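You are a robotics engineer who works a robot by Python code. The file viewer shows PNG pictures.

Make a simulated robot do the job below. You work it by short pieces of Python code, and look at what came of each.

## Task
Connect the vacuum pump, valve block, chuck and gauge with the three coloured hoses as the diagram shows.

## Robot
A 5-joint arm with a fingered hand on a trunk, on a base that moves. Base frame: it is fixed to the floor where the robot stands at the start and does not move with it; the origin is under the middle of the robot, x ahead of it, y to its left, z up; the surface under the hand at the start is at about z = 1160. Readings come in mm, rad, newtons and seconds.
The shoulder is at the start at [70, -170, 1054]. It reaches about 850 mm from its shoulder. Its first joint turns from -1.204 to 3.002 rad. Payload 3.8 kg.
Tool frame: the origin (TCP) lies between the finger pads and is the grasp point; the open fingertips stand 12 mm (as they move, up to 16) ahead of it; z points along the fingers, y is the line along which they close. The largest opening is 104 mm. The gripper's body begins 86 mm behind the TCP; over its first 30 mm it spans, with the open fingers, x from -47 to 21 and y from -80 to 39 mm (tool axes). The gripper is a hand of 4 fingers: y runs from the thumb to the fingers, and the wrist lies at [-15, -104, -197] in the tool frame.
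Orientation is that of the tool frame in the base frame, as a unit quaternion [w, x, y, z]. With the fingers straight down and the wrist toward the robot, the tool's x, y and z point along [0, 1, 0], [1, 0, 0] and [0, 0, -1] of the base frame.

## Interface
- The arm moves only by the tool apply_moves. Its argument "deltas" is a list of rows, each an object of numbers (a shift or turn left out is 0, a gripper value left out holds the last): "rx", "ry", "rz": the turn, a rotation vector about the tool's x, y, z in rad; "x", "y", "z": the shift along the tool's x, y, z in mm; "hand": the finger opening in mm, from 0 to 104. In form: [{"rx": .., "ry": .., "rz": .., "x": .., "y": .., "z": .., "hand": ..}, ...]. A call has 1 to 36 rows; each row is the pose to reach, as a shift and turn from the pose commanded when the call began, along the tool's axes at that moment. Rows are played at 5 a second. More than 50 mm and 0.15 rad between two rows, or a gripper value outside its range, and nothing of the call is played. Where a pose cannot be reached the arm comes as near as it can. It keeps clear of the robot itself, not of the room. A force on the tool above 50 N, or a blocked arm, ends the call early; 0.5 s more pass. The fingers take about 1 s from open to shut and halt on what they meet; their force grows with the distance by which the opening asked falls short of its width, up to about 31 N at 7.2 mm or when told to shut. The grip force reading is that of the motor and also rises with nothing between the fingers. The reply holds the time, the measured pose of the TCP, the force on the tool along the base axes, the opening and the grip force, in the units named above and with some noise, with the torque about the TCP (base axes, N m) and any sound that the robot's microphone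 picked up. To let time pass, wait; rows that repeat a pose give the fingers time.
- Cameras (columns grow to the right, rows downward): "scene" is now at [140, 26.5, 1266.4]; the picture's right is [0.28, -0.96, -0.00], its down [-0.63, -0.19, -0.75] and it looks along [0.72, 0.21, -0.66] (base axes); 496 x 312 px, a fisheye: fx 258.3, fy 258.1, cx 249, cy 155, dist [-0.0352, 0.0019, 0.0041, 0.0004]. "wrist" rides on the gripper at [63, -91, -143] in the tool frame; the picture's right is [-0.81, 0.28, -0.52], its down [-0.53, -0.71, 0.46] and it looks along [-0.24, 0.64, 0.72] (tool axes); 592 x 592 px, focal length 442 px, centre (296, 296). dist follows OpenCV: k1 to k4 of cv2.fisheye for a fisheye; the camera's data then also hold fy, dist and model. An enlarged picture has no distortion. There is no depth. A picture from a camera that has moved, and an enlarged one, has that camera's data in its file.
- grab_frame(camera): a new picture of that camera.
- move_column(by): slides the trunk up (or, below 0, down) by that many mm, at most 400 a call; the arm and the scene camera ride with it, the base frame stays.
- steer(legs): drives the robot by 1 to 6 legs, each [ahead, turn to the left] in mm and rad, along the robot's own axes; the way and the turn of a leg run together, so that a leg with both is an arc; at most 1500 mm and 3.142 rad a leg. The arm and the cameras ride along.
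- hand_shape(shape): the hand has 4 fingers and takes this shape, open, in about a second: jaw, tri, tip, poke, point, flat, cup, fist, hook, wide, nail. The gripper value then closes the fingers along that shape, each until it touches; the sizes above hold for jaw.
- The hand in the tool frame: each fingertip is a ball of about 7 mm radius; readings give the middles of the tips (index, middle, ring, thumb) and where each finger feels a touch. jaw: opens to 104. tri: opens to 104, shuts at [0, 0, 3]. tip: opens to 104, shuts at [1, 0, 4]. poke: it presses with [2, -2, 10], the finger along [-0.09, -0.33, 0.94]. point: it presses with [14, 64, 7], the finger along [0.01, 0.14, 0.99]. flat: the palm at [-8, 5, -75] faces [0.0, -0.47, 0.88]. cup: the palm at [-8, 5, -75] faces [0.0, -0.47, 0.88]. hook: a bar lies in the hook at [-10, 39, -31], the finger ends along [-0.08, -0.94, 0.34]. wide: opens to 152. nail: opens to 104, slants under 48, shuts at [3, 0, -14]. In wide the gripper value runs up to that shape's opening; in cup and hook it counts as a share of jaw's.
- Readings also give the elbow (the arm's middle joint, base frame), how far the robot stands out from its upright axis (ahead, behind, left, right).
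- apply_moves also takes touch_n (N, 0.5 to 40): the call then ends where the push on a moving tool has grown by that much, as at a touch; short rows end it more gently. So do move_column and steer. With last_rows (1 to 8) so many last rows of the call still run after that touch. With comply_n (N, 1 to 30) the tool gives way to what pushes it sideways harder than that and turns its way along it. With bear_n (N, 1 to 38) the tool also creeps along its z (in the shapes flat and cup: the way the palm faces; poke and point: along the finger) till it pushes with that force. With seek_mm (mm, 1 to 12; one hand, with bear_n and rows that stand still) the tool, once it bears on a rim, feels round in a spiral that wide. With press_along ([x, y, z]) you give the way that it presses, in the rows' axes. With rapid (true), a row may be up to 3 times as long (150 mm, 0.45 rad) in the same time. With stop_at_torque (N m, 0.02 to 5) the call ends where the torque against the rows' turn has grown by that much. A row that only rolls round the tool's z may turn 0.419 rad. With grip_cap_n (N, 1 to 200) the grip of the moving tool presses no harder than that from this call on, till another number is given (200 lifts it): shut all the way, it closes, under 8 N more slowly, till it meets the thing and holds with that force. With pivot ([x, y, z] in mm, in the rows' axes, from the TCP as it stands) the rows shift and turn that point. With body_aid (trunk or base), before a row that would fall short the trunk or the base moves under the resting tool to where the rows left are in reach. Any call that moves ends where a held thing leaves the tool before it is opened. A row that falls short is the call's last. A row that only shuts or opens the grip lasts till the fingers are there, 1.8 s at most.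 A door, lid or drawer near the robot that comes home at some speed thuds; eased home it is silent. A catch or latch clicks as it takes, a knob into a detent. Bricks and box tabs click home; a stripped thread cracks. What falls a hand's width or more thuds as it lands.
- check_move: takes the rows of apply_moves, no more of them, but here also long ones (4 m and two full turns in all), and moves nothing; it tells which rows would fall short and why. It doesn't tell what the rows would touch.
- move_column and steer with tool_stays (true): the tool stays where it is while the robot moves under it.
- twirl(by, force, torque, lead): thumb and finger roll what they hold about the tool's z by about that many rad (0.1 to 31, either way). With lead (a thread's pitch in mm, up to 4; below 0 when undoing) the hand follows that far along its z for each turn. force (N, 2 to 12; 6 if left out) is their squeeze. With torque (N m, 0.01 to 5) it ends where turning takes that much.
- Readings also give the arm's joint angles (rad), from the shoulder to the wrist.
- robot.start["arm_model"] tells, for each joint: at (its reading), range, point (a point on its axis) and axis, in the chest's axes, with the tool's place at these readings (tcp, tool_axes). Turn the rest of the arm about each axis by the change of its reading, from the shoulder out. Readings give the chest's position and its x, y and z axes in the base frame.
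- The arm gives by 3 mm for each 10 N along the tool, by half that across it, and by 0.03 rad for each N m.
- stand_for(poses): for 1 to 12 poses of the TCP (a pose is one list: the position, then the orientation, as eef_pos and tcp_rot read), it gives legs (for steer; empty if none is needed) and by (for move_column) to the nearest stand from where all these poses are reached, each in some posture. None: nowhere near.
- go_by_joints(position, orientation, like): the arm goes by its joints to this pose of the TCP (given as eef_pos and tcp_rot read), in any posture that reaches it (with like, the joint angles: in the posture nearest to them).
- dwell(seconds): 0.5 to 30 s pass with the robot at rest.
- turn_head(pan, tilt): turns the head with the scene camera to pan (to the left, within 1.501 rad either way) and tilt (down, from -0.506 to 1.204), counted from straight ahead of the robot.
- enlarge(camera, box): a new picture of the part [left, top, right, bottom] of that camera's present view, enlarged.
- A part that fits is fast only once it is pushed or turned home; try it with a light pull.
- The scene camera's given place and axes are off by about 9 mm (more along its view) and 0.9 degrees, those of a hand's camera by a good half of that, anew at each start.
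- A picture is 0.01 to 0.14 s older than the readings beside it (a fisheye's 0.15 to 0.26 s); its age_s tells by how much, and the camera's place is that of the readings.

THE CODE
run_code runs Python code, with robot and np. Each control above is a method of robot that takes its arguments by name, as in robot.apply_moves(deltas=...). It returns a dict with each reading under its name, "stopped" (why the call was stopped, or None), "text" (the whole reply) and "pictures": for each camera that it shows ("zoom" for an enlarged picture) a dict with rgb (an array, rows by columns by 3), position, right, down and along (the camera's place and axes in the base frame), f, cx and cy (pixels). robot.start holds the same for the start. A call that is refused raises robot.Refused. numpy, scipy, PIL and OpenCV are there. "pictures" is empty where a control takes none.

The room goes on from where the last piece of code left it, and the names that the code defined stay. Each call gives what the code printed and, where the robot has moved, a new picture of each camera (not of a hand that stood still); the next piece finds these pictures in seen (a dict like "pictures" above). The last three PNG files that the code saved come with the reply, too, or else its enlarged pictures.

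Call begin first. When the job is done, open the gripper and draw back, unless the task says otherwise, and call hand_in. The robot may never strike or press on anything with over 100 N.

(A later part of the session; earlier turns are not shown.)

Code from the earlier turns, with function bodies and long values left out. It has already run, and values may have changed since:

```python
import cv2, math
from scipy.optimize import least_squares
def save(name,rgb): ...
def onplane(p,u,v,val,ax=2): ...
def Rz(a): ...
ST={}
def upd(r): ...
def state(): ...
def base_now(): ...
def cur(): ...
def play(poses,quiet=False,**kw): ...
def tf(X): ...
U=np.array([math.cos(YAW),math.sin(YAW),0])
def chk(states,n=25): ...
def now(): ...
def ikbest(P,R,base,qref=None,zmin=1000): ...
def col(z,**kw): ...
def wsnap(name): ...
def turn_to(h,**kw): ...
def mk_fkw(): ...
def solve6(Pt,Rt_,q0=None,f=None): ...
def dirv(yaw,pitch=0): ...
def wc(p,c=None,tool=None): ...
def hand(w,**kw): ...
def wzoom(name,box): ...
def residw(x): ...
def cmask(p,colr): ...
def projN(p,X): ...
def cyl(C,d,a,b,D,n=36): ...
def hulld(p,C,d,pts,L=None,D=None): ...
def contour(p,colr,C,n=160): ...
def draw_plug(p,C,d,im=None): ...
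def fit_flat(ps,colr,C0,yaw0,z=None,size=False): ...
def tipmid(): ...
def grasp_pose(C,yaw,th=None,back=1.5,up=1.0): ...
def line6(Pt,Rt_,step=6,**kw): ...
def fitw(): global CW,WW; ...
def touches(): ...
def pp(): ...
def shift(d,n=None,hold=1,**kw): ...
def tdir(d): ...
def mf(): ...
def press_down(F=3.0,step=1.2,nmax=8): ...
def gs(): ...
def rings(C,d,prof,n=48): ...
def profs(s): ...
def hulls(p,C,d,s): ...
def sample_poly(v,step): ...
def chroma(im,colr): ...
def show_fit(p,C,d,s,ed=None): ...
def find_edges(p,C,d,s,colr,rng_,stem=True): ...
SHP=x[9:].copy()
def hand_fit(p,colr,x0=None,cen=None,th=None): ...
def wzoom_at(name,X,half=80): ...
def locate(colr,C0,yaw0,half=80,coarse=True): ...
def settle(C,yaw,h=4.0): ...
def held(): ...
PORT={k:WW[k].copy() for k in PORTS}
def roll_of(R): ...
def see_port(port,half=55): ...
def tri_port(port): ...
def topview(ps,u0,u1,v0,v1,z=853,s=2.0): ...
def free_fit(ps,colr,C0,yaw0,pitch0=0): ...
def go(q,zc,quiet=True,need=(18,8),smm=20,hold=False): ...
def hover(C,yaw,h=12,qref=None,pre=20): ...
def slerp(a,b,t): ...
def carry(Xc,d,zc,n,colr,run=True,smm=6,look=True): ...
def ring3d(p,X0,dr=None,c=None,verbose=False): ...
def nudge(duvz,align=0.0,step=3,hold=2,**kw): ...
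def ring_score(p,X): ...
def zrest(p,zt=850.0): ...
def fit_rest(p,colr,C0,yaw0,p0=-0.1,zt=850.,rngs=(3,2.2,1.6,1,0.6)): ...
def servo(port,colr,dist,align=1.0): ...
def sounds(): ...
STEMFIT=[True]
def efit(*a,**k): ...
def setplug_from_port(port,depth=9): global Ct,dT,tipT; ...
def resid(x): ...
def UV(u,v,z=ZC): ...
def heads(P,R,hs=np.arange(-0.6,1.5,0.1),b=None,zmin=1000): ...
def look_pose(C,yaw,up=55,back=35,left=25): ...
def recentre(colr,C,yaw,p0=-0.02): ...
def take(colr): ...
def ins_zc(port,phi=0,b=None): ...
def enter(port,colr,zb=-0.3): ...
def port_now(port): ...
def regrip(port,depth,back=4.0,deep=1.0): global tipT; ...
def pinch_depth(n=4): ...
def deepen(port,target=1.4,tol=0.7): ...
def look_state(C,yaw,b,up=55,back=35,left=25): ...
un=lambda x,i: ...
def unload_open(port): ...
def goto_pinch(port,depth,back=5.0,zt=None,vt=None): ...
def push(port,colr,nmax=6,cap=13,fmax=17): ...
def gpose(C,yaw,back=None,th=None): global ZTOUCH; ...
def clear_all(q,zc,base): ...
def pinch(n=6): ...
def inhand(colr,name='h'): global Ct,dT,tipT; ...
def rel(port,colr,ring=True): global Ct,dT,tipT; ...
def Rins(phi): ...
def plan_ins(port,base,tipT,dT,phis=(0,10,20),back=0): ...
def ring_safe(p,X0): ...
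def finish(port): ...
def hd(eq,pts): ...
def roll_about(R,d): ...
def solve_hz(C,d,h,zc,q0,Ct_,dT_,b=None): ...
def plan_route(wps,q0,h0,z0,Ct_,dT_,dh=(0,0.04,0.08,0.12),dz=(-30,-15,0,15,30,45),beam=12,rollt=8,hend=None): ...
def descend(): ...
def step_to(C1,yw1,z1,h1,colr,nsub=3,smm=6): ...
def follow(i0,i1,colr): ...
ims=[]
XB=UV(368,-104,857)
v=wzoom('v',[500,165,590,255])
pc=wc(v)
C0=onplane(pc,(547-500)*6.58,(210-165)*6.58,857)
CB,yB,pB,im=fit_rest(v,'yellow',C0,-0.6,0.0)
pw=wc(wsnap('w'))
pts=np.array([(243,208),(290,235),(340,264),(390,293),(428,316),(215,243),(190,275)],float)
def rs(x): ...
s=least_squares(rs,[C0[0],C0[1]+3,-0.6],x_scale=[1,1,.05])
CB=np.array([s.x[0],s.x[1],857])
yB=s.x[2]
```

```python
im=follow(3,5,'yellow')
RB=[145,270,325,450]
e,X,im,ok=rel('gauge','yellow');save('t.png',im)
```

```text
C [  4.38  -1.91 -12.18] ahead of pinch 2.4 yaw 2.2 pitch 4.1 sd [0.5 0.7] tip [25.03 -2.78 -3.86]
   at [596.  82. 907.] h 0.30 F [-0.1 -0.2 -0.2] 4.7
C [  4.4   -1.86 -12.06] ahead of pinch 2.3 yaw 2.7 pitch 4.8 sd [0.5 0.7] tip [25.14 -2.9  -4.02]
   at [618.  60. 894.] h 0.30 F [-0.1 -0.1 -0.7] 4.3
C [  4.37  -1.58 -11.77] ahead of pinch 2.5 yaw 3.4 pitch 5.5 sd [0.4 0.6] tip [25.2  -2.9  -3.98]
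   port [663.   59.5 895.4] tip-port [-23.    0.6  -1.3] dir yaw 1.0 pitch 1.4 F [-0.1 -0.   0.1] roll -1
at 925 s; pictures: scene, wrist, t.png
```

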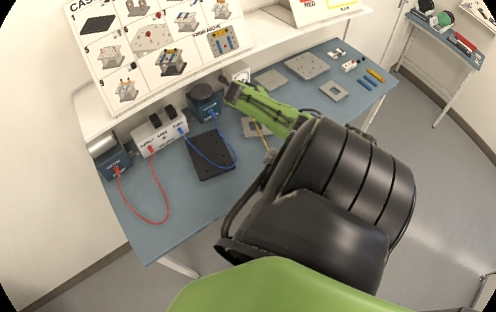

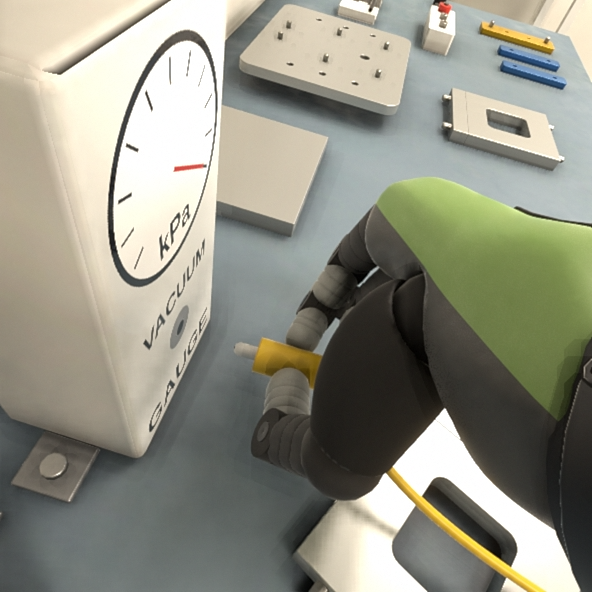

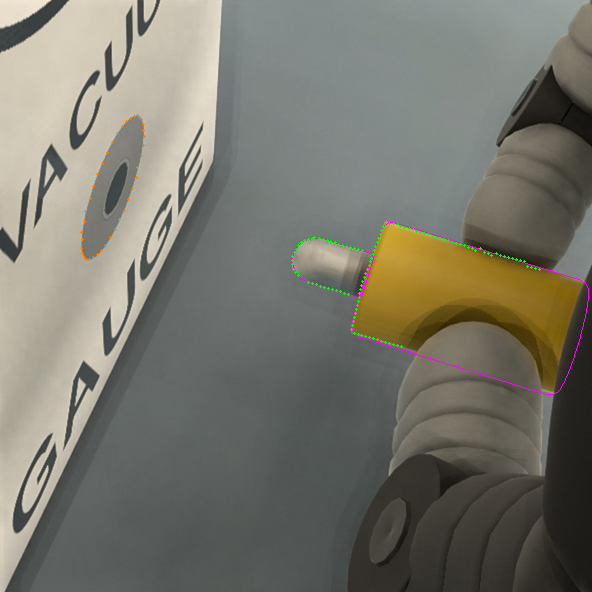

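```python
PORT['gauge']=X
im=servo('gauge','yellow',11,align=0.0)
RB=[165,275,325,435]
im=servo('gauge','yellow',4.5,align=0.0)
e,X,im,ok=rel('gauge','yellow');save('t.png',im)
```

```text
C [  4.39  -1.9  -11.87] ahead of pinch 2.6 yaw 2.6 pitch 5.4 sd [0.4 0.6] tip [25.22 -2.89 -4.06]
   port [663.   59.5 895.3] tip-port [-23.    0.6  -1.2] dir yaw 0.2 pitch 1.3 F [0.2 0.2 0. ] roll -1
w 9.1 F 4.6 [2.9, 10.7, -14.2] [3.5, -14.3, -15.1] ['touch: [[2.7, 6.6, -12.9], -, -, [2.6, -8.9, -14.5]]'] None
C [  4.43  -1.94 -11.98] ahead of pinch 2.3 yaw 3.2 pitch 5.8 sd [0.4 0.6] tip [25.3  -3.17 -4.3 ]
   port [661.9  59.7 896. ] tip-port [-11.2   0.8   0.5] dir yaw 0.8 pitch 1.5 F [ 0.   0.  -0.2] roll 0
w 9.1 F 4.5 [2.9, 10.7, -14.2] [3.5, -14.3, -15.1] ['touch: [[3.0, 6.4, -13.8], -, -, [2.6, -8.0, -13.9]]'] None
C [  4.32  -1.83 -11.79] ahead of pinch 2.6 yaw 2.9 pitch 5.5 sd [0.5 0.7] tip [25.16 -2.95 -4.01]
   port [662.3  60.2 893.8] tip-port [-4.1 -0.8 -0.1] dir yaw 0.6 pitch 1.6 F [-0.4 -0.1 -0.2] roll 1
at 931 s; pictures: scene, wrist, t.png
```

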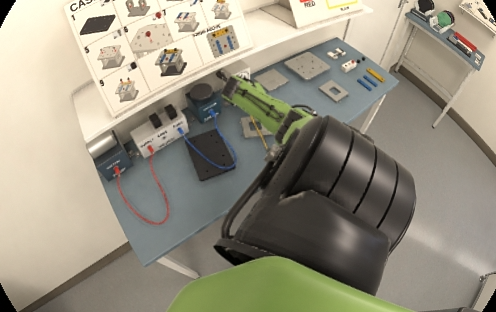

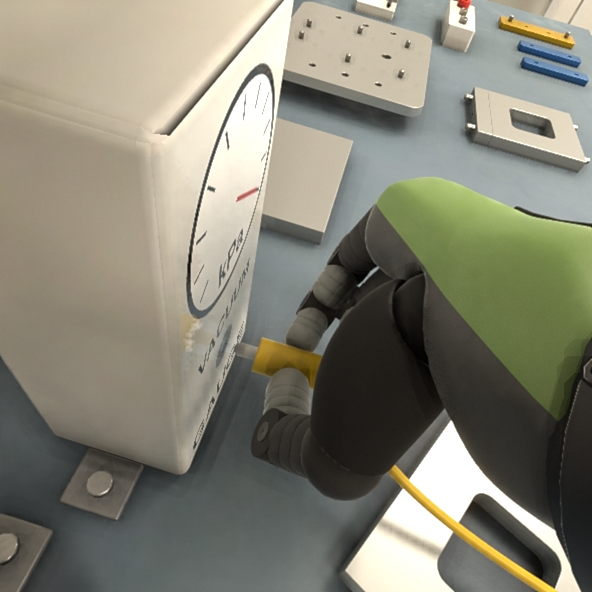

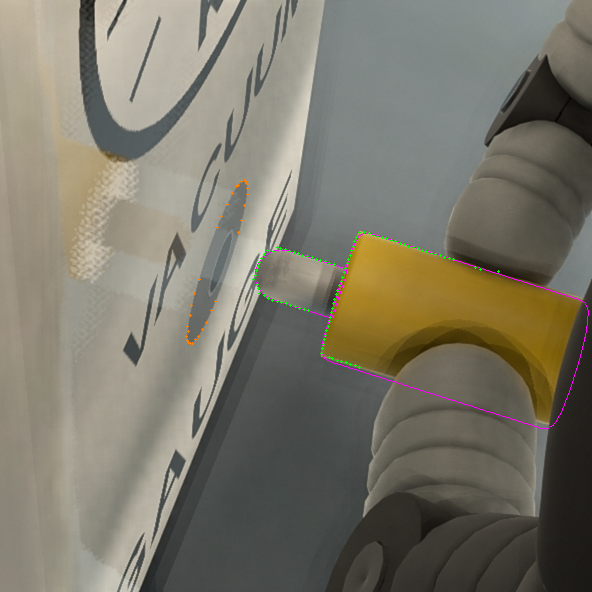

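```python
PORT['gauge']=X
nudge([-1.8-e[0],-e[1]+0.1,-e[2]+0.2],0,step=1.0);held()
e,X,im,ok=rel('gauge','yellow');ims=[im]
if ok and np.hypot(e[1],e[2])<1.8:
    PORT['gauge']=X
    nudge([1.2-e[0],-e[1]*0.7,-e[2]*0.7],0,step=1.0);held();print('F',tf(mf()))
    ims.append(wzoom('r4',[200,305,300,405])['rgb'])
save('t.png',np.hstack(ims))
```

```text
w 9.1 F 3.9 [2.9, 10.7, -14.2] [3.5, -14.3, -15.1] ['touch: [[2.7, 5.7, -12.6], -, -, [2.2, -7.9, -14.5]]'] None
C [  4.36  -2.   -11.99] ahead of pinch 2.2 yaw 2.7 pitch 5.5 sd [0.4 0.6] tip [25.2  -3.04 -4.2 ]
   port [662.1  58.9 894.8] tip-port [-1.8  0.4  0.5] dir yaw 0.4 pitch 1.6 F [-0.5 -0.   0.2] roll 1
w 9.0 F 4.6 [2.9, 10.7, -14.2] [2.3, -13.7, -15.1] ['touch: [[3.2, 5.6, -13.0], -, -, [2.1, -8.2, -14.0]]'] None
F [-0.435 -0.667 -0.52 ]
at 935 s; pictures: scene, wrist, t.png
```

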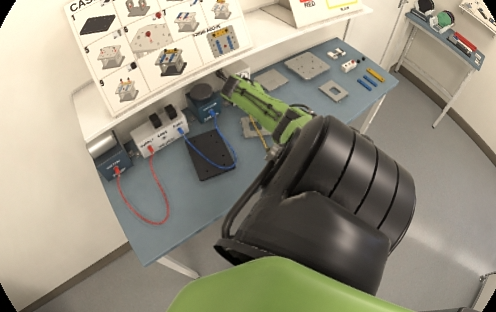

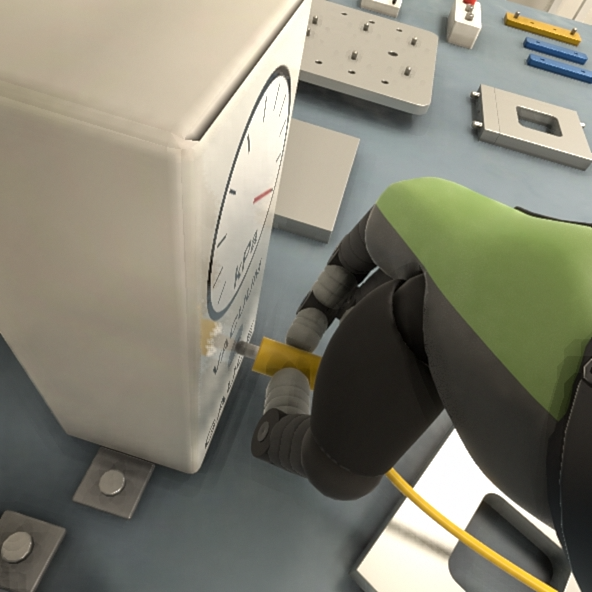

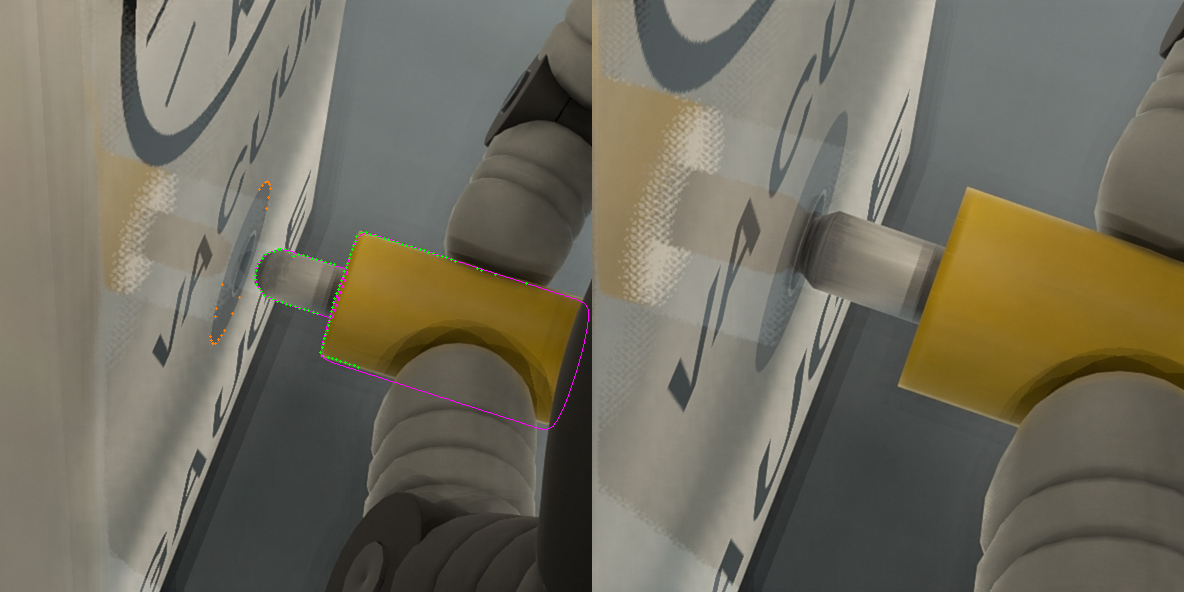

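```python
STEMFIT[0]=False;ims=[]
for i in range(3):
    nudge([1.4,-0.15,0.1],0,step=0.7);print('F',tf(mf()));held();ims.append(wzoom('r4',[200,305,300,405])['rgb'])
    if tf(mf())[0]<-2.5: break
save('t.png',np.hstack(ims))
```

```text
F [-2.355  0.033 -0.02 ]
w 8.6 F 10.0 [2.6, 11.4, -13.3] [2.3, -13.5, -16.3] ['touch: [[3.6, 5.8, -13.1], -, -, [4.5, -8.4, -12.3]]'] None
F [-3.823  0.929  0.   ]
w 6.8 F 9.9 [3.1, 9.3, -12.8] [2.0, -13.3, -15.1] ['touch: [[2.4, 5.8, -13.6], -, -, [3.6, -8.4, -11.2]]'] None
at 937 s; pictures: scene, wrist, t.png
```

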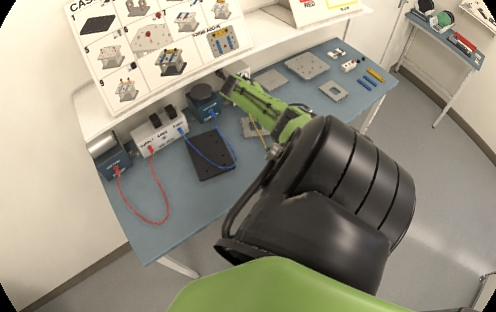

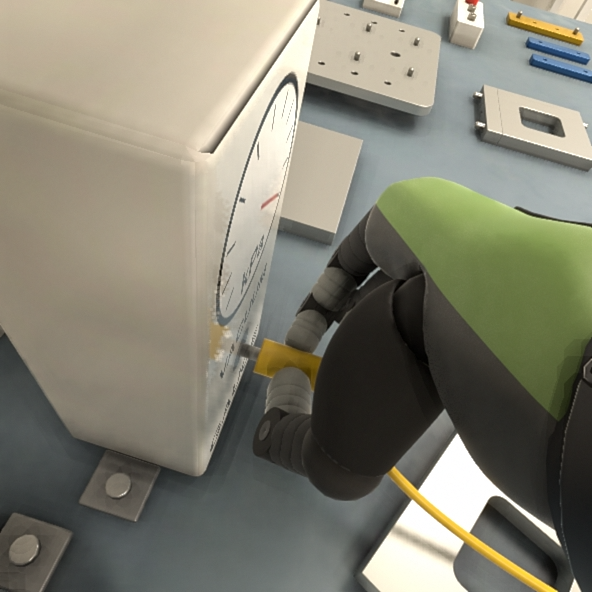

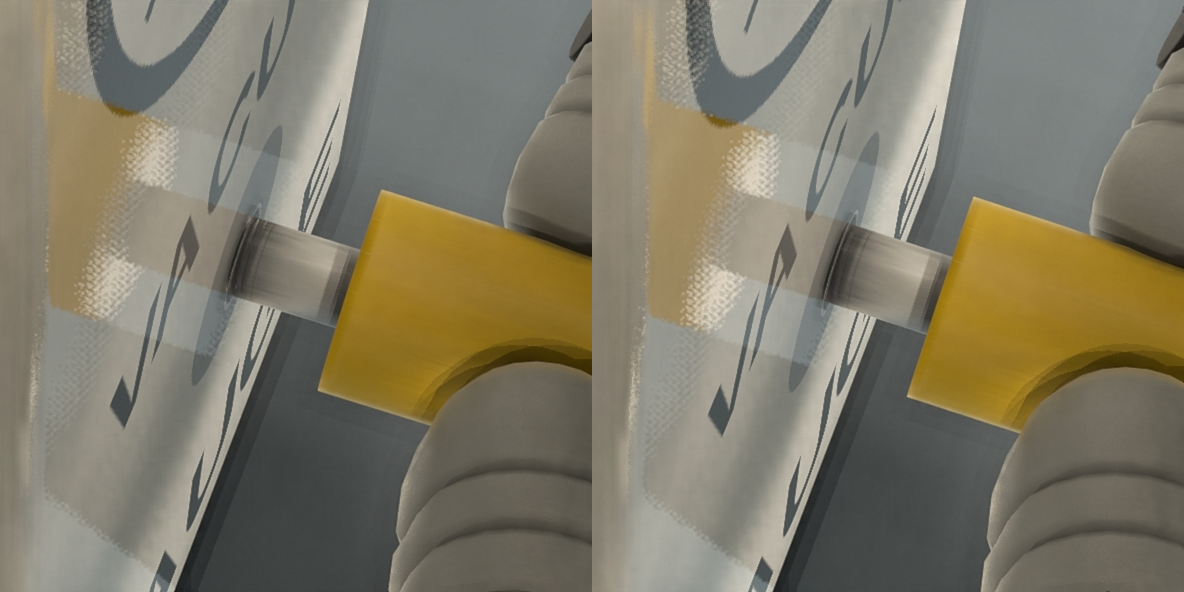

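```python
def push(port,colr,nmax=6,cap=13,fmax=17):
    ims=[];snapped=False
    for i in range(nmax):
        F=tf(mf())
        if F[0]<-3 and ST['grip_force']<cap-2:
            upd(robot.apply_moves(deltas=[{'hand':0}]*2,grip_cap_n=cap));gs()
        setplug_from_port(port,3)
        r=nudge([1.8,float(np.clip(F[1]*0.15,-.4,.4)),float(np.clip(-F[2]*0.15,-.5,.5))],0,step=0.9);s=sounds();F=tf(mf());print('F',F.round(1),s,tf(cur()[0]).round(1),end=' ');gs()
        ims.append(wzoom('r4',[205,310,305,410])['rgb'])
        t=np.array(ST['fingertips'])
        if s: snapped=True;break
        if F[0]<-fmax or abs(F[2])>3.5 or t[0,1]-t[3,1]<18: break
    return snapped,ims
sn,ims=push('gauge','yellow',nmax=2,cap=13,fmax=17)
if not sn:
    sn,ims2=push('gauge','yellow',nmax=6,cap=18,fmax=17);ims+=ims2
print(sn)
save('t.png',np.hstack([cv2.resize(i,(400,400)) for i in ims[-4:]]))
```

```text
w 5.5 F 12.8 [2.1, 9.7, -12.7] [2.0, -13.3, -15.1] ['touch: [[3.4, 4.4, -12.0], -, -, [4.6, -8.7, -10.9]]'] None
F [-6.1  0.7 -0.4] [] [644.8  57.9 880.9] w 5.5 F 13.3 [2.1, 9.7, -12.7] [2.0, -13.3, -15.1] ['touch: [[2.6, 5.1, -11.9], -, -, [3.9, -8.0, -10.9]]'] None
F [-7.1  0.2  1. ] [] [646.1  57.9 881. ] w 5.5 F 12.9 [2.1, 9.7, -12.7] [2.0, -13.3, -15.1] ['touch: [[3.3, 4.9, -11.0], -, -, [2.2, -7.5, -12.6]]'] None
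w 6.2 F 17.6 [2.1, 9.7, -12.7] [2.0, -13.3, -15.1] ['touch: [[1.8, 4.6, -11.9], -, -, [3.3, -8.2, -12.5]]'] None
F [-7.8  2.4 -0. ] [] [646.7  58.3 881.1] w 6.1 F 17.7 [2.1, 9.7, -12.7] [2.0, -13.3, -15.1] ['touch: [[3.5, 4.5, -12.0], -, -, [2.4, -7.0, -11.6]]'] None
F [-9.7  1.7 -0.6] [] [648.2  59.4 881.7] w 6.1 F 18.0 [2.1, 9.7, -12.7] [2.0, -13.3, -15.1] ['touch: [[2.3, 5.0, -11.8], -, -, [2.6, -8.4, -11.9]]'] None
F [-11.    2.    0.9] [] [648.7  57.6 880.2] w 6.5 F 18.3 [2.1, 9.7, -12.7] [1.9, -13.2, -15.8] ['touch: [[3.3, 5.2, -12.3], -, -, [3.3, -7.8, -11.4]]'] None
F [-13.8   2.2   0.7] [] [649.   58.5 882. ] w 6.6 F 17.9 [2.5, 8.6, -14.6] [-0.2, -12.9, -16.2] ['touch: [[2.5, 5.6, -12.6], -, -, [2.7, -7.9, -11.6]]'] None
F [-16.1   1.2   1.4] [] [649.4  58.6 881.6] w 6.6 F 18.2 [4.0, 9.1, -14.2] [1.6, -13.1, -16.0] ['touch: [[2.8, 4.8, -12.6], -, -, [2.8, -8.3, -12.8]]'] None
F [-15.2   2.2   3.2] ['heard: snap'] [654.3  59.1 881.8] w 6.7 F 18.2 [4.0, 9.1, -14.2] [1.6, -13.1, -16.0] ['touch: [[3.2, 5.4, -12.7], -, -, [2.9, -8.1, -13.0]]'] None
True
at 948 s; pictures: scene, wrist, t.png
```

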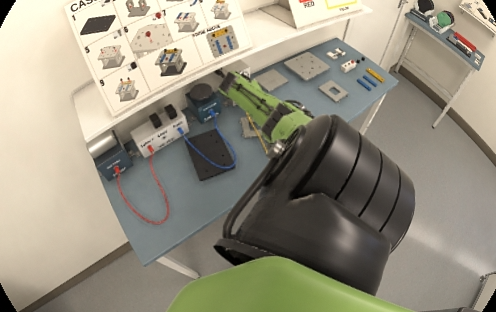

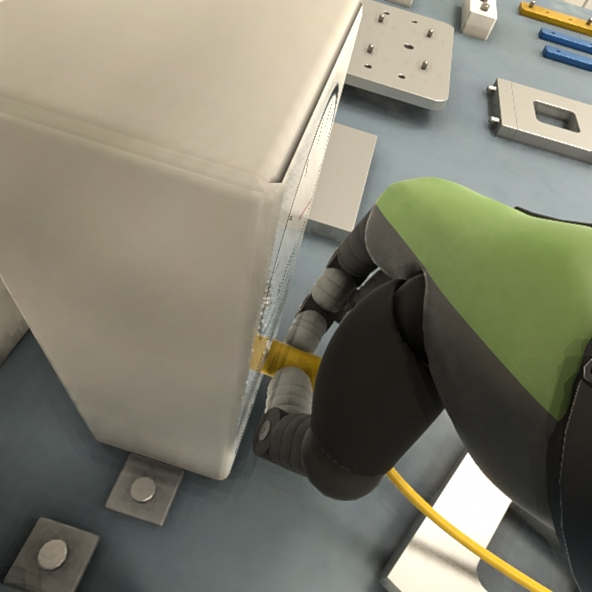

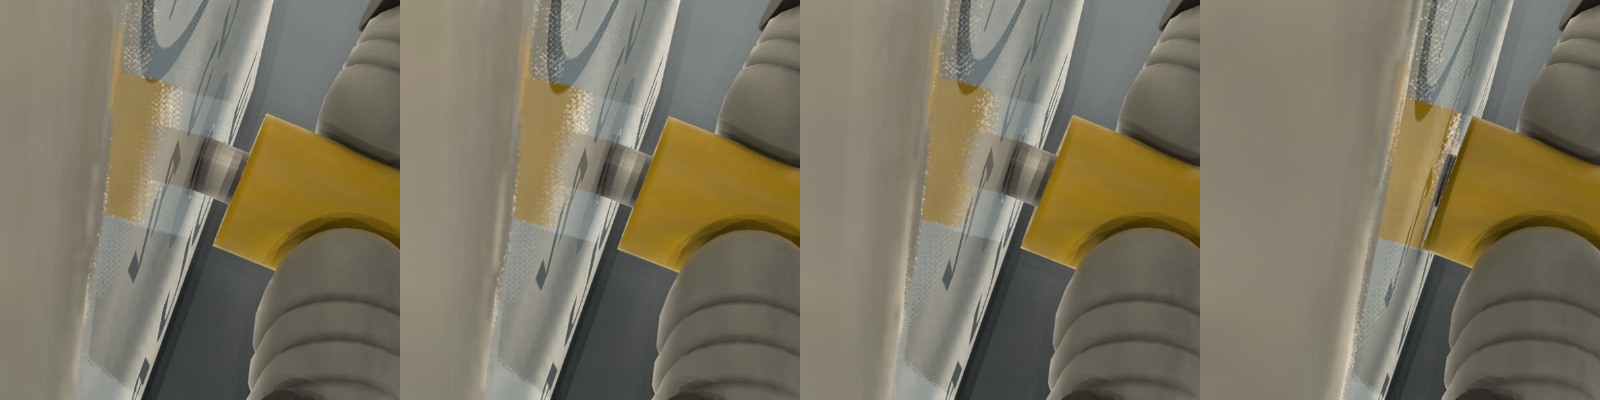

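```python
setplug_from_port('gauge',9);ims=[]
nudge([-1.5,-1.0,-1.0],0,step=0.7);F=tf(mf());print('F',F.round(1),sounds(),tf(cur()[0]).round(1));gs()
ims.append(wzoom('a',[225,320,305,400])['rgb'])
for i in range(9):
    nudge([-1.8,0,0],0,step=0.9);F=tf(mf());print('pull F',F.round(1),sounds(),tf(cur()[0]).round(1))
    if F[0]>2.0: break
ims.append(wzoom('a',[225,320,305,400])['rgb'])
for i in range(9):
    nudge([1.8,0,0],0,step=0.9);F=tf(mf());print('seat F',F.round(1),sounds(),tf(cur()[0]).round(1))
    if F[0]<-10: break
ims.append(wzoom('a',[225,320,305,400])['rgb']);gs()
save('t.png',np.hstack(ims))
```

```text
F [-13.2   2.2   3. ] [] [654.2  59.  881.9]
w 6.7 F 17.7 [4.0, 9.1, -14.2] [1.6, -13.1, -16.0] ['touch: [[3.2, 4.9, -13.0], -, -, [4.1, -7.2, -11.1]]'] None
pull F [-9.   1.2  2.8] [] [652.6  58.8 881.3]
pull F [-6.1  0.6  2.5] [] [652.3  58.8 881.3]
pull F [-3.   0.1  2. ] [] [652.6  59.1 880.1]
pull F [0.9 0.2 1.8] [] [651.2  58.3 880.9]
pull F [ 4.3 -0.   2.3] [] [650.   59.4 879.8]
seat F [1.7 2.3 2. ] [] [650.4  59.4 880.2]
seat F [-0.6  1.8  3. ] [] [650.5  58.5 881.4]
seat F [-3.1  1.6  2.5] [] [650.8  58.4 881.5]
seat F [-6.2  2.5  3.1] [] [652.   58.1 881.1]
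seat F [-10.    1.5   4.9] [] [652.9  57.8 880.5]
seat F [-12.    1.2   5.1] [] [653.3  57.7 880.3]
w 6.8 F 18.3 [4.0, 9.1, -14.2] [1.8, -13.3, -16.3] ['touch: [[2.5, 4.6, -12.7], -, -, [2.8, -8.3, -13.2]]'] None
at 959 s; pictures: scene, wrist, t.png
```

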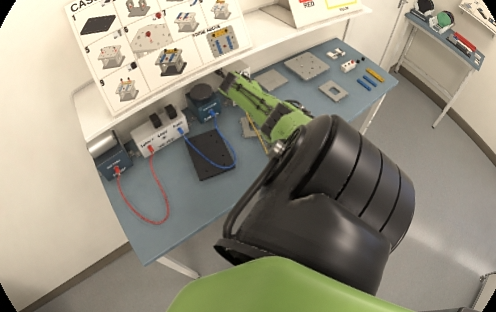

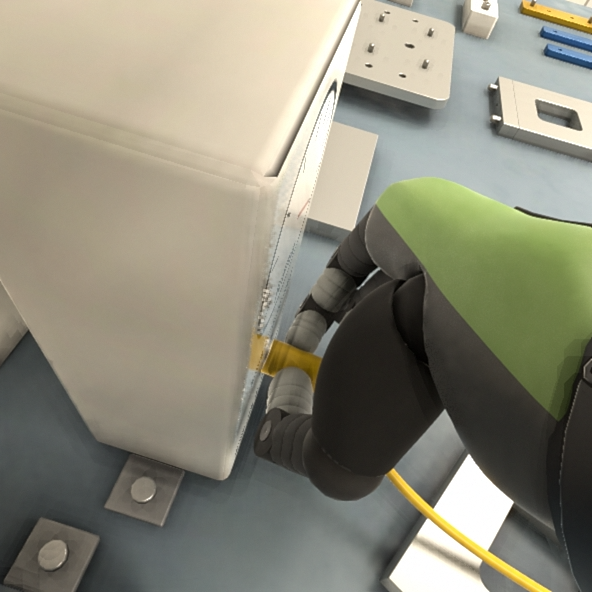

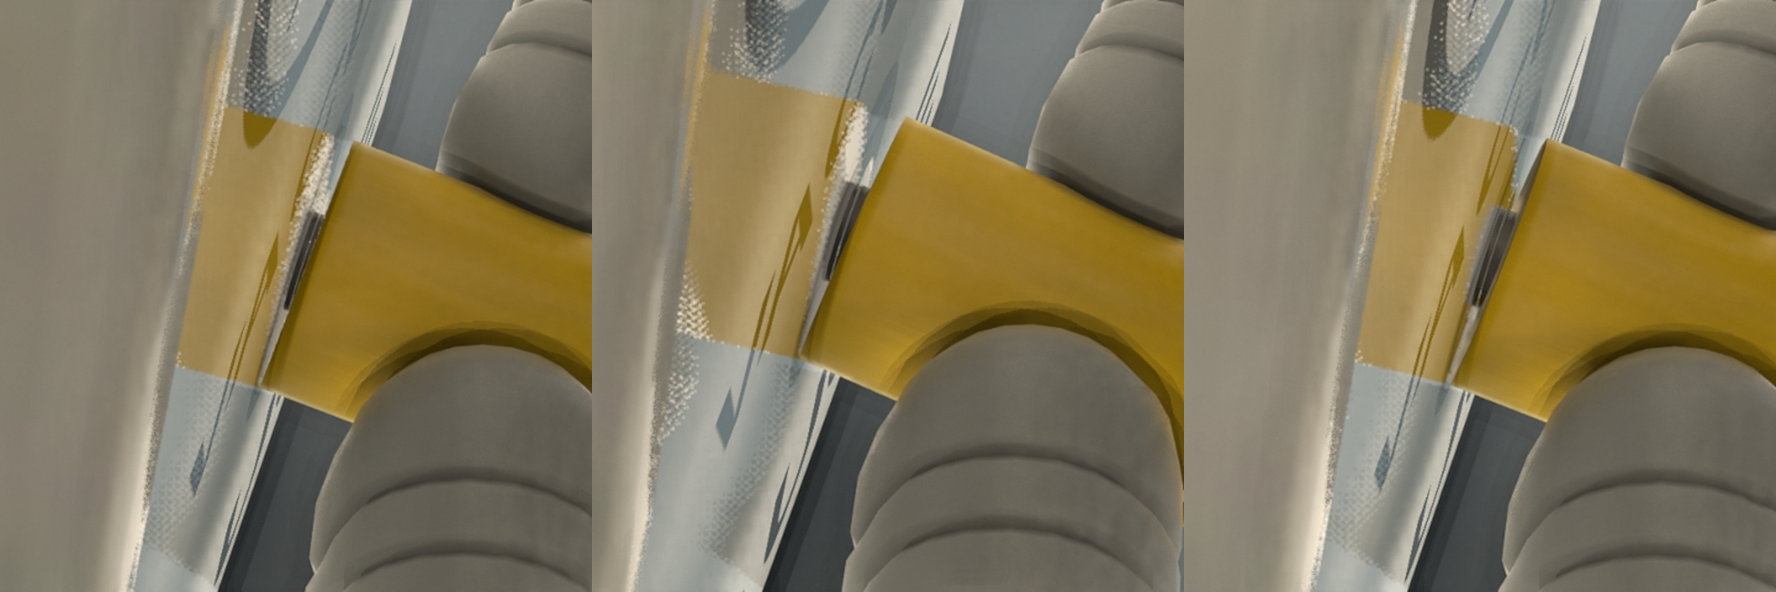

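```python
for i in range(5):
    F=tf(mf());nudge([-1.6,0,float(np.clip(F[2]*0.2,-.8,.8))],0,step=0.8);F=tf(mf());print(F.round(1),tf(cur()[0]).round(1))
    if F[0]>-4.5: break
upd(robot.apply_moves(deltas=[{'hand':w} for w in (12,18,24,24)],grip_cap_n=8));state();gs();print(tf(mf()),tf(cur()[0]))
save('t.png',np.hstack([wzoom('a',[225,320,305,400])['rgb'],wzoom('a',[190,280,350,440])['rgb']]))
```

```text
[-9.2  1.3  3.7] [653.2  57.6 880.4]
[-6.5  0.9  2.1] [652.8  57.5 880.7]
[-2.5  0.2 -0.2] [651.5  57.8 882.1]
w 24.3 F 0.0 [2.0, 20.0, -14.7] [1.6, -20.3, -14.7] [] None
[-0.121 -0.294 -0.15 ] [654.518  58.693 882.4  ]
at 965 s; pictures: scene, wrist, t.png
```

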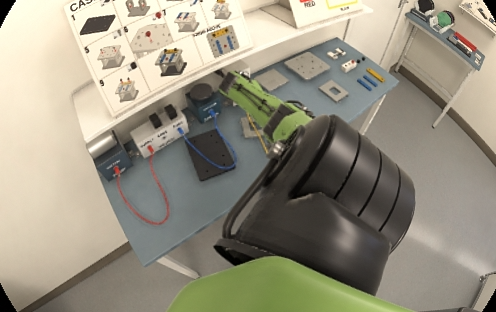

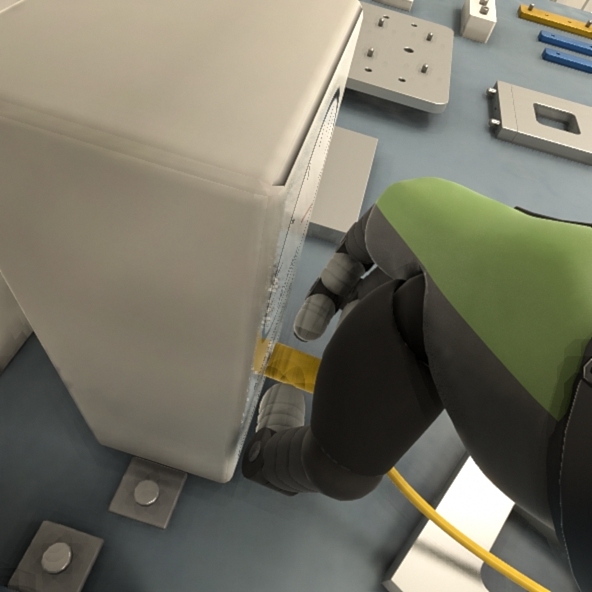

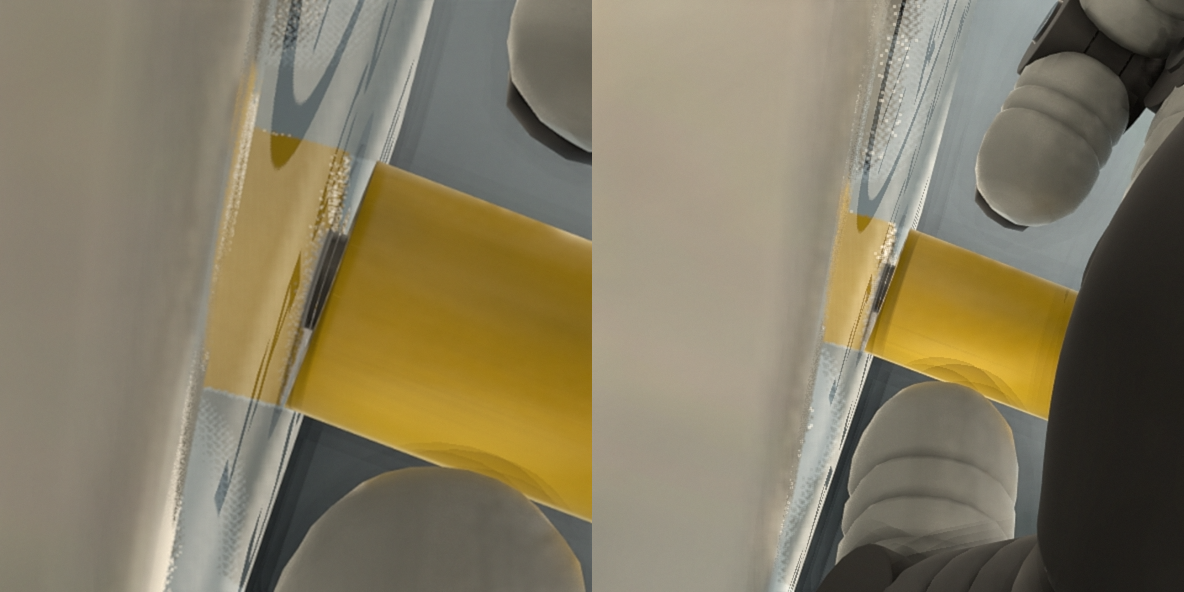

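```python
setplug_from_port('gauge',9)
nudge([-4,-0.5,0],0,step=1.0);state();print(tf(cur()[0]))
upd(robot.apply_moves(deltas=[{'hand':0}]*3,grip_cap_n=8));state();gs();print(tf(mf()))
upd(robot.apply_moves(deltas=[{'hand':0}]*2,grip_cap_n=15));gs();print(tf(mf()))
ims=[wzoom('a',[225,320,305,400])['rgb']]
for i in range(7):
    F=tf(mf());nudge([1.5,-0.4,float(np.clip(F[2]*0.15,-.5,.5))],0,step=0.8);F=tf(mf());print('seat F',F.round(1),sounds(),tf(cur()[0]).round(1),touches())
    if F[0]<-10: break
ims.append(wzoom('a',[225,320,305,400])['rgb'])
save('t.png',np.hstack(ims))
```

```text
[651.107  56.639 881.1  ]
w 7.2 F 8.1 [3.0, 8.3, -13.1] [1.8, -13.5, -15.0] ['touch: [[3.1, 5.5, -13.3], -, -, [2.5, -8.6, -13.3]]'] None
[-0.6    1.457  0.85 ]
w 6.9 F 15.6 [3.1, 9.4, -13.9] [1.8, -13.5, -15.0] ['touch: [[1.5, 3.1, -12.0], -, -, [3.3, -9.4, -11.8]]'] None
[-0.791  1.759  0.76 ]
seat F [-2.5  2.1  0.2] [] [651.4  58.  882.4] ['touch: [[1.5, 3.3, -11.9], -, -, [4.5, -9.3, -12.0]]']
seat F [-4.1  1.9  0.8] [] [651.6  57.8 882.3] ['touch: [[1.6, 3.4, -12.1], -, -, [3.0, -9.1, -12.4]]']
seat F [-5.9  3.3  1.4] [] [652.3  56.6 881.6] ['touch: [[1.8, 4.6, -12.5], -, -, [2.7, -8.6, -11.8]]']
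seat F [-8.4  3.3  0.5] [] [651.4  56.6 882.7] ['touch: [[2.4, 4.5, -12.3], -, -, [3.3, -8.9, -12.2]]']
seat F [-11.8   3.8   1. ] [] [652.5  57.3 882. ] ['touch: [[1.8, 3.9, -12.5], -, -, [2.3, -9.1, -12.4]]']
at 975 s; pictures: scene, wrist, t.png
```

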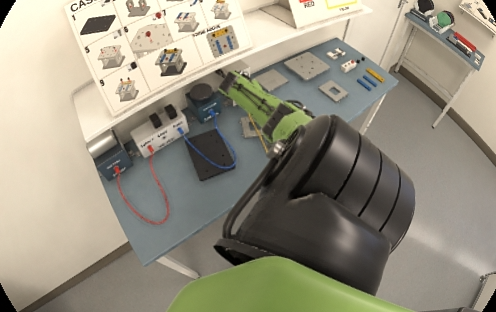

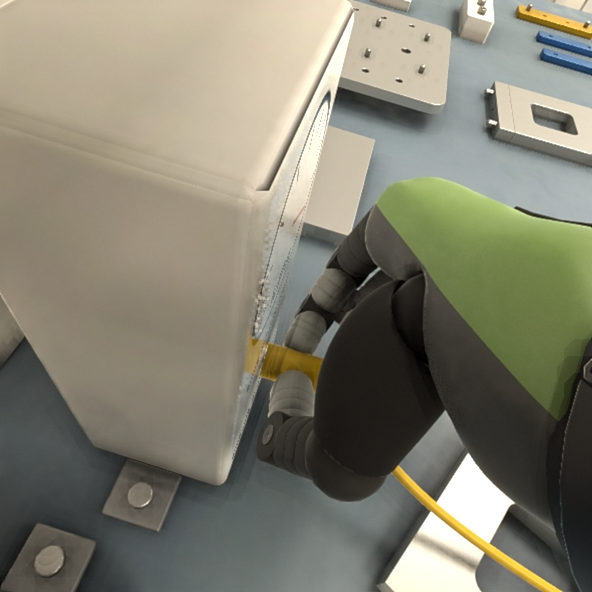

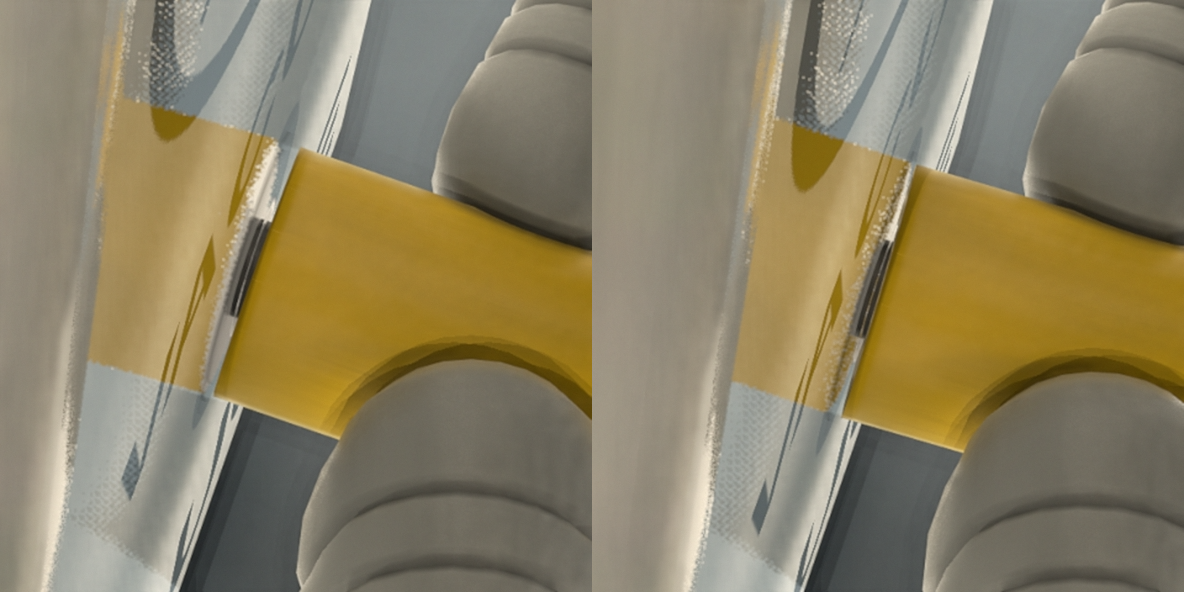

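```python
for i in range(5):
    nudge([-1.5,0.4,0],0,step=0.8);F=tf(mf());print(F.round(1))
    if F[0]>-4.5: break
upd(robot.apply_moves(deltas=[{'hand':w} for w in (12,18,26,26)],grip_cap_n=8));state();gs()
a_=wzoom('a',[225,320,305,400])['rgb']
nudge([-5,0,8],0,step=2,touch_n=4);print(tf(mf()),touches(),ST['stopped'])
nudge([-8,0,8],0,step=2,touch_n=4);print(tf(mf()),touches(),ST['stopped'])
upd(robot.move_column(by=14,touch_n=4));print(ST['stopped'])
nudge([-40,0,5],0,step=5);state();print(tf(cur()[0]))
b_=wzoom_at('done_gauge',PORT['gauge']-15*U,70)['rgb']
nudge([-90,-40,15],0,step=8);state();print(tf(cur()[0]))
save('t.png',np.hstack([a_,b_]))
```

```text
[-8.9  2.4  1.1]
[-5.8  1.9  0.3]
[-3.9  1.6 -0.3]
w 26.2 F 0.0 [1.4, 19.8, -13.9] [1.8, -20.9, -15.9] [] None
[0.158 0.127 0.14 ] [] None
[-0.325  0.329 -0.1  ] [] None
None
[600.273  55.407 917.3  ]
[509.55  14.35 931.8 ]
at 992 s; pictures: scene, wrist, t.png
```

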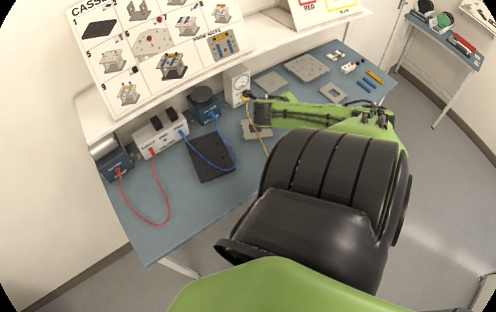

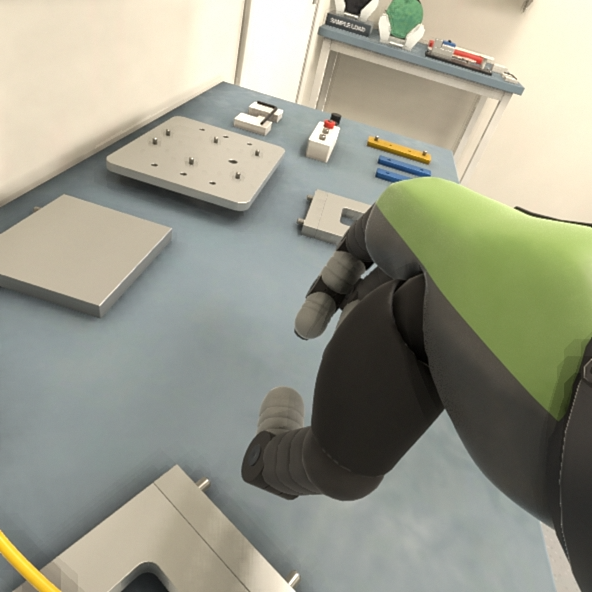

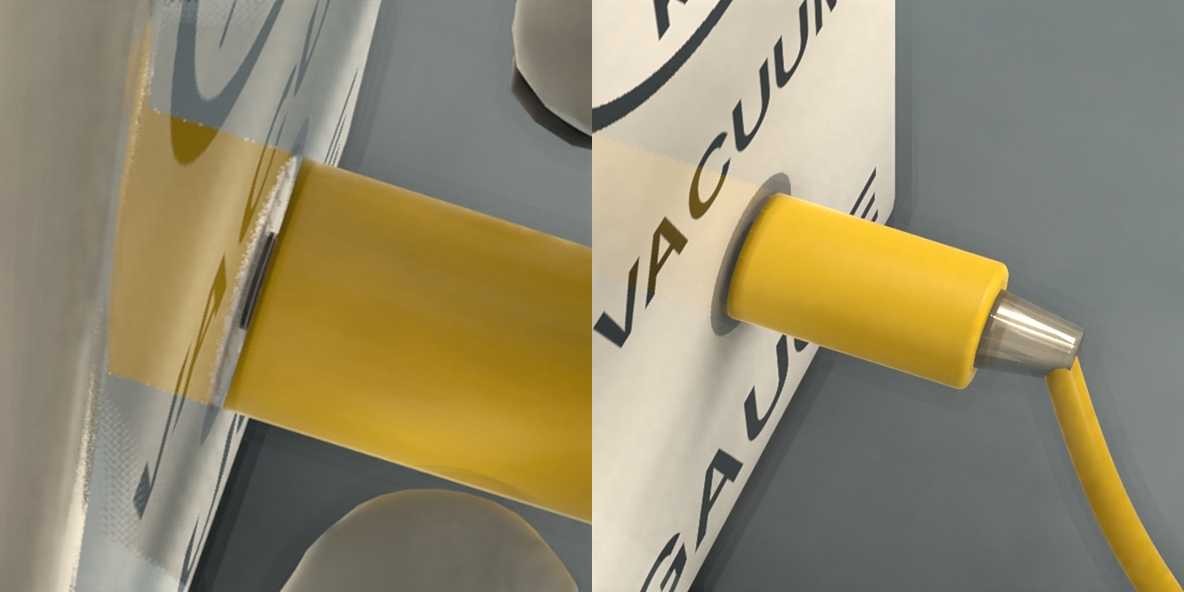

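```python
STEMFIT[0]=True
CB=UV(366,-106,857);yB=-0.67
print(now())
Pg,Rg=gpose(CB,yB);heads(Pg,Rg,hs=np.arange(-0.6,0.6,0.05))
P_=Pg+[0,0,70]-20*dirv(yB)+45*dirv(yB+math.pi/2);print('look');heads(P_,Rg,hs=np.arange(-0.6,0.6,0.1))
```

```text
(array([-0.407,  0.963,  0.   ,  1.539,  0.   , -1.337,  2.409]), 1404.5, array([ 39.   , 492.9  ,   0.296]))
  h -0.30 [ 0.3   0.76  1.8  -1.9   1.93] 1135 0.1 (39, -3, 'table', 'table')
  h -0.25 [ 0.13  0.76  1.69 -1.71  2.08] 1215 0.3 (39, -3, 'table', 'table')
  h -0.20 [ 0.04  0.77  1.59 -1.58  2.18] 1265 0.43 (39, -3, 'table', 'table')
  h -0.15 [-0.03  0.77  1.5  -1.47  2.27] 1305 0.54 (39, -3, 'table', 'table')
  h -0.10 [-0.08  0.77  1.4  -1.37  2.34] 1339 0.63 (39, -3, 'table', 'table')
  h -0.05 [-0.12  0.77  1.31 -1.29  2.4 ] 1368 0.6 (39, -3, 'table', 'table')
  h 0.00 [-0.15  0.76  1.21 -1.2   2.46] 1393 0.55 (39, -3, 'table', 'table')
  h 0.05 [-0.17  0.75  1.11 -1.12  2.51] 1416 0.5 (39, -3, 'table', 'table')
  h 0.10 [-0.18  0.74  1.   -1.04  2.55] 1436 0.45 (39, -3, 'table', 'table')
  h 0.15 [-0.18  0.73  0.89 -0.96  2.59] 1454 0.41 (39, -3, 'table', 'table')
  h 0.20 [-0.17  0.72  0.76 -0.87  2.62] 1470 0.38 (39, -3, 'table', 'table')
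look
  h -0.20 [ 0.08  0.77  1.84 -1.86  2.16] 1272 0.15 (108, 67, 'table', 'table')
  h -0.10 [-0.11  0.77  1.65 -1.61  2.36] 1366 0.4 (108, 67, 'table', 'table')
  h -0.00 [-0.2   0.76  1.47 -1.42  2.5 ] 1431 0.51 (108, 67, 'table', 'table')
at 992 s; pictures: none, as the robot has not moved
```

```python
s0=now();bb=np.array([s0[2][0],s0[2][1],-0.08]);print(chk([s0,(s0[0],s0[1]+20,s0[2]),(s0[0],s0[1]+20,bb)]))
col(s0[1]+20);r=turn_to(-0.08);print(base_now(),r['stopped'])
s=ikbest(P_,Rg,base_now());q,dz,e=solve6(P_,Rg,s[0]);go(q,ST['chest position'][2]+dz);state();print(tf(cur()[0]))
v=wzoom_at('v3',CB,90);save('t.png',v['rgb'])
```

```text
[(52, 'shelf', 0, np.float64(1.0)), (84, 'table', 0, np.float64(0.0))]
(38.5, 492.8, -0.0769789798316939) None
[374.479 -57.234 914.9  ]
at 999 s; pictures: scene, wrist, t.png
```

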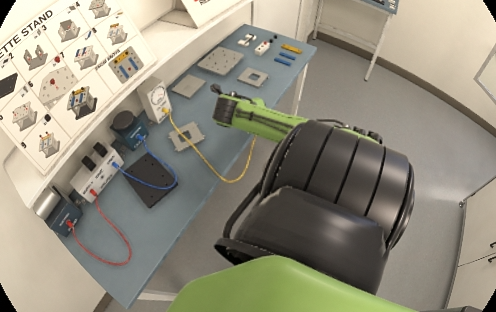

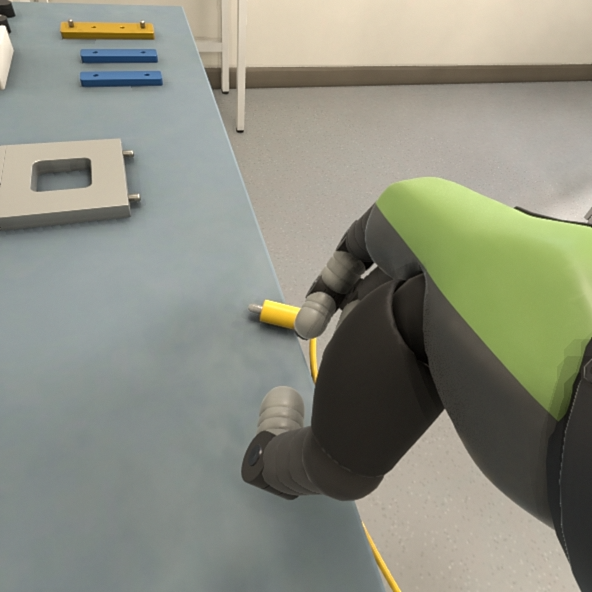

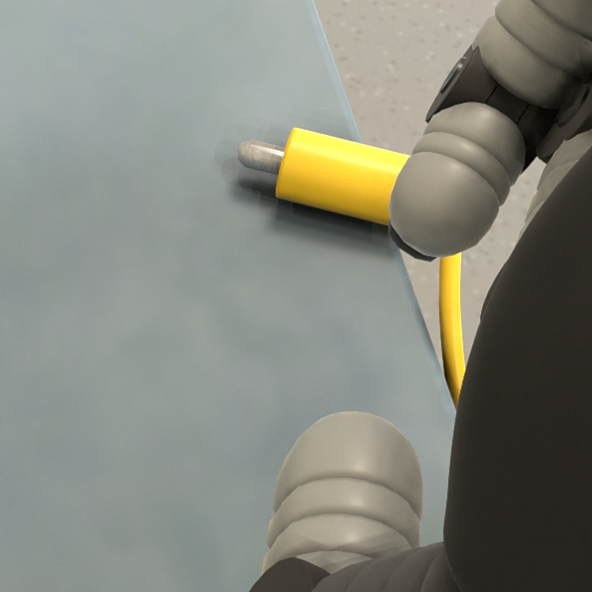

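```python
pc=wc(v);C0=onplane(pc,352,180,857);d0=onplane(pc,290,166,857)-C0;y0=math.atan2(d0[1],d0[0]);print(tf(C0),y0)
CB,yB,pB,im=fit_rest(v,'yellow',C0,y0,0.0);save('t.png',im)
print(tf(onplane(pc,313,0,850)),tf(onplane(pc,358,135,850)),tf(onplane(pc,440,370,850)))
Pg,Rg=gpose(CB,yB);heads(Pg,Rg,hs=np.array([base_now()[2]]))
```

```text
[ 348.906 -128.813  857.   ] -0.5866369285330115
plug [ 334.6 -163.6  857.2] [ 349.4 -129.   857.2] yaw -0.609 pitch 1.0 rel tips [ 18.  -75.8 -71.8] [107, 36]
[ 341.812 -183.279  850.   ] [ 342.514 -144.618  850.   ] [342.867 -89.008 850.   ]
  h -0.08 [-0.13  0.77  1.24 -1.15  2.35] 1381 0.65 (43, -3, 'table', 'table')
at 999 s; pictures: t.png
```

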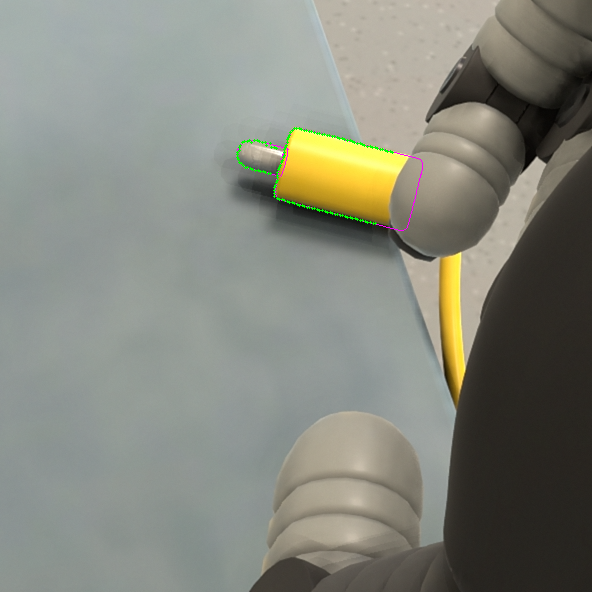

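```python
THW=math.radians(24);HTH=math.radians(24);BACK=2.5
def recentre(colr,C,yaw,p0=-0.02,lat=0.0):
    for it in range(4):
        state();v=wzoom_at('v3',C,80);C,yaw,p,im=fit_rest(v,colr,C,yaw,p0,rngs=(3,2.2,1.6,1,.6))
        P,R=cur();r=Rz(yaw).T@(C-P-R@tipmid());r[0]-=BACK;r[1]-=lat;r[2]=0
        if abs(r[0])<1.3 and abs(r[1])<1.0 or it==3: break
        assert np.linalg.norm(r)<8
        q,dz,e=solve6(P+Rz(yaw)@r*0.8,R);f=mk_fkw();play([f(q)]*3,quiet=True)
        if abs(dz)>1.5: upd(robot.move_column(by=float(dz),touch_n=3))
    return C,yaw,p,im
hover(CB+1.5*dirv(yB+math.pi/2),yB,h=20,pre=20)
state();v=wzoom_at('v3',CB,80);CB,yB,pB,im=fit_rest(v,'yellow',CB,yB,0.0);save('t.png',im)
```

```text
hover q [-0.09  0.76  1.19 -1.15  2.3 ] 1410 margin 0.71
hover err [-0.2 -0.8 22.3] [-0.1 -0.3  0.1] None
plug [ 335.3 -165.2  857.3] [ 350.2 -130.6  857.3] yaw -0.608 pitch 1.3 rel tips [  4.6  -2.2 -24.9] [83, 37]
at 1004 s; pictures: scene, wrist, t.png
```

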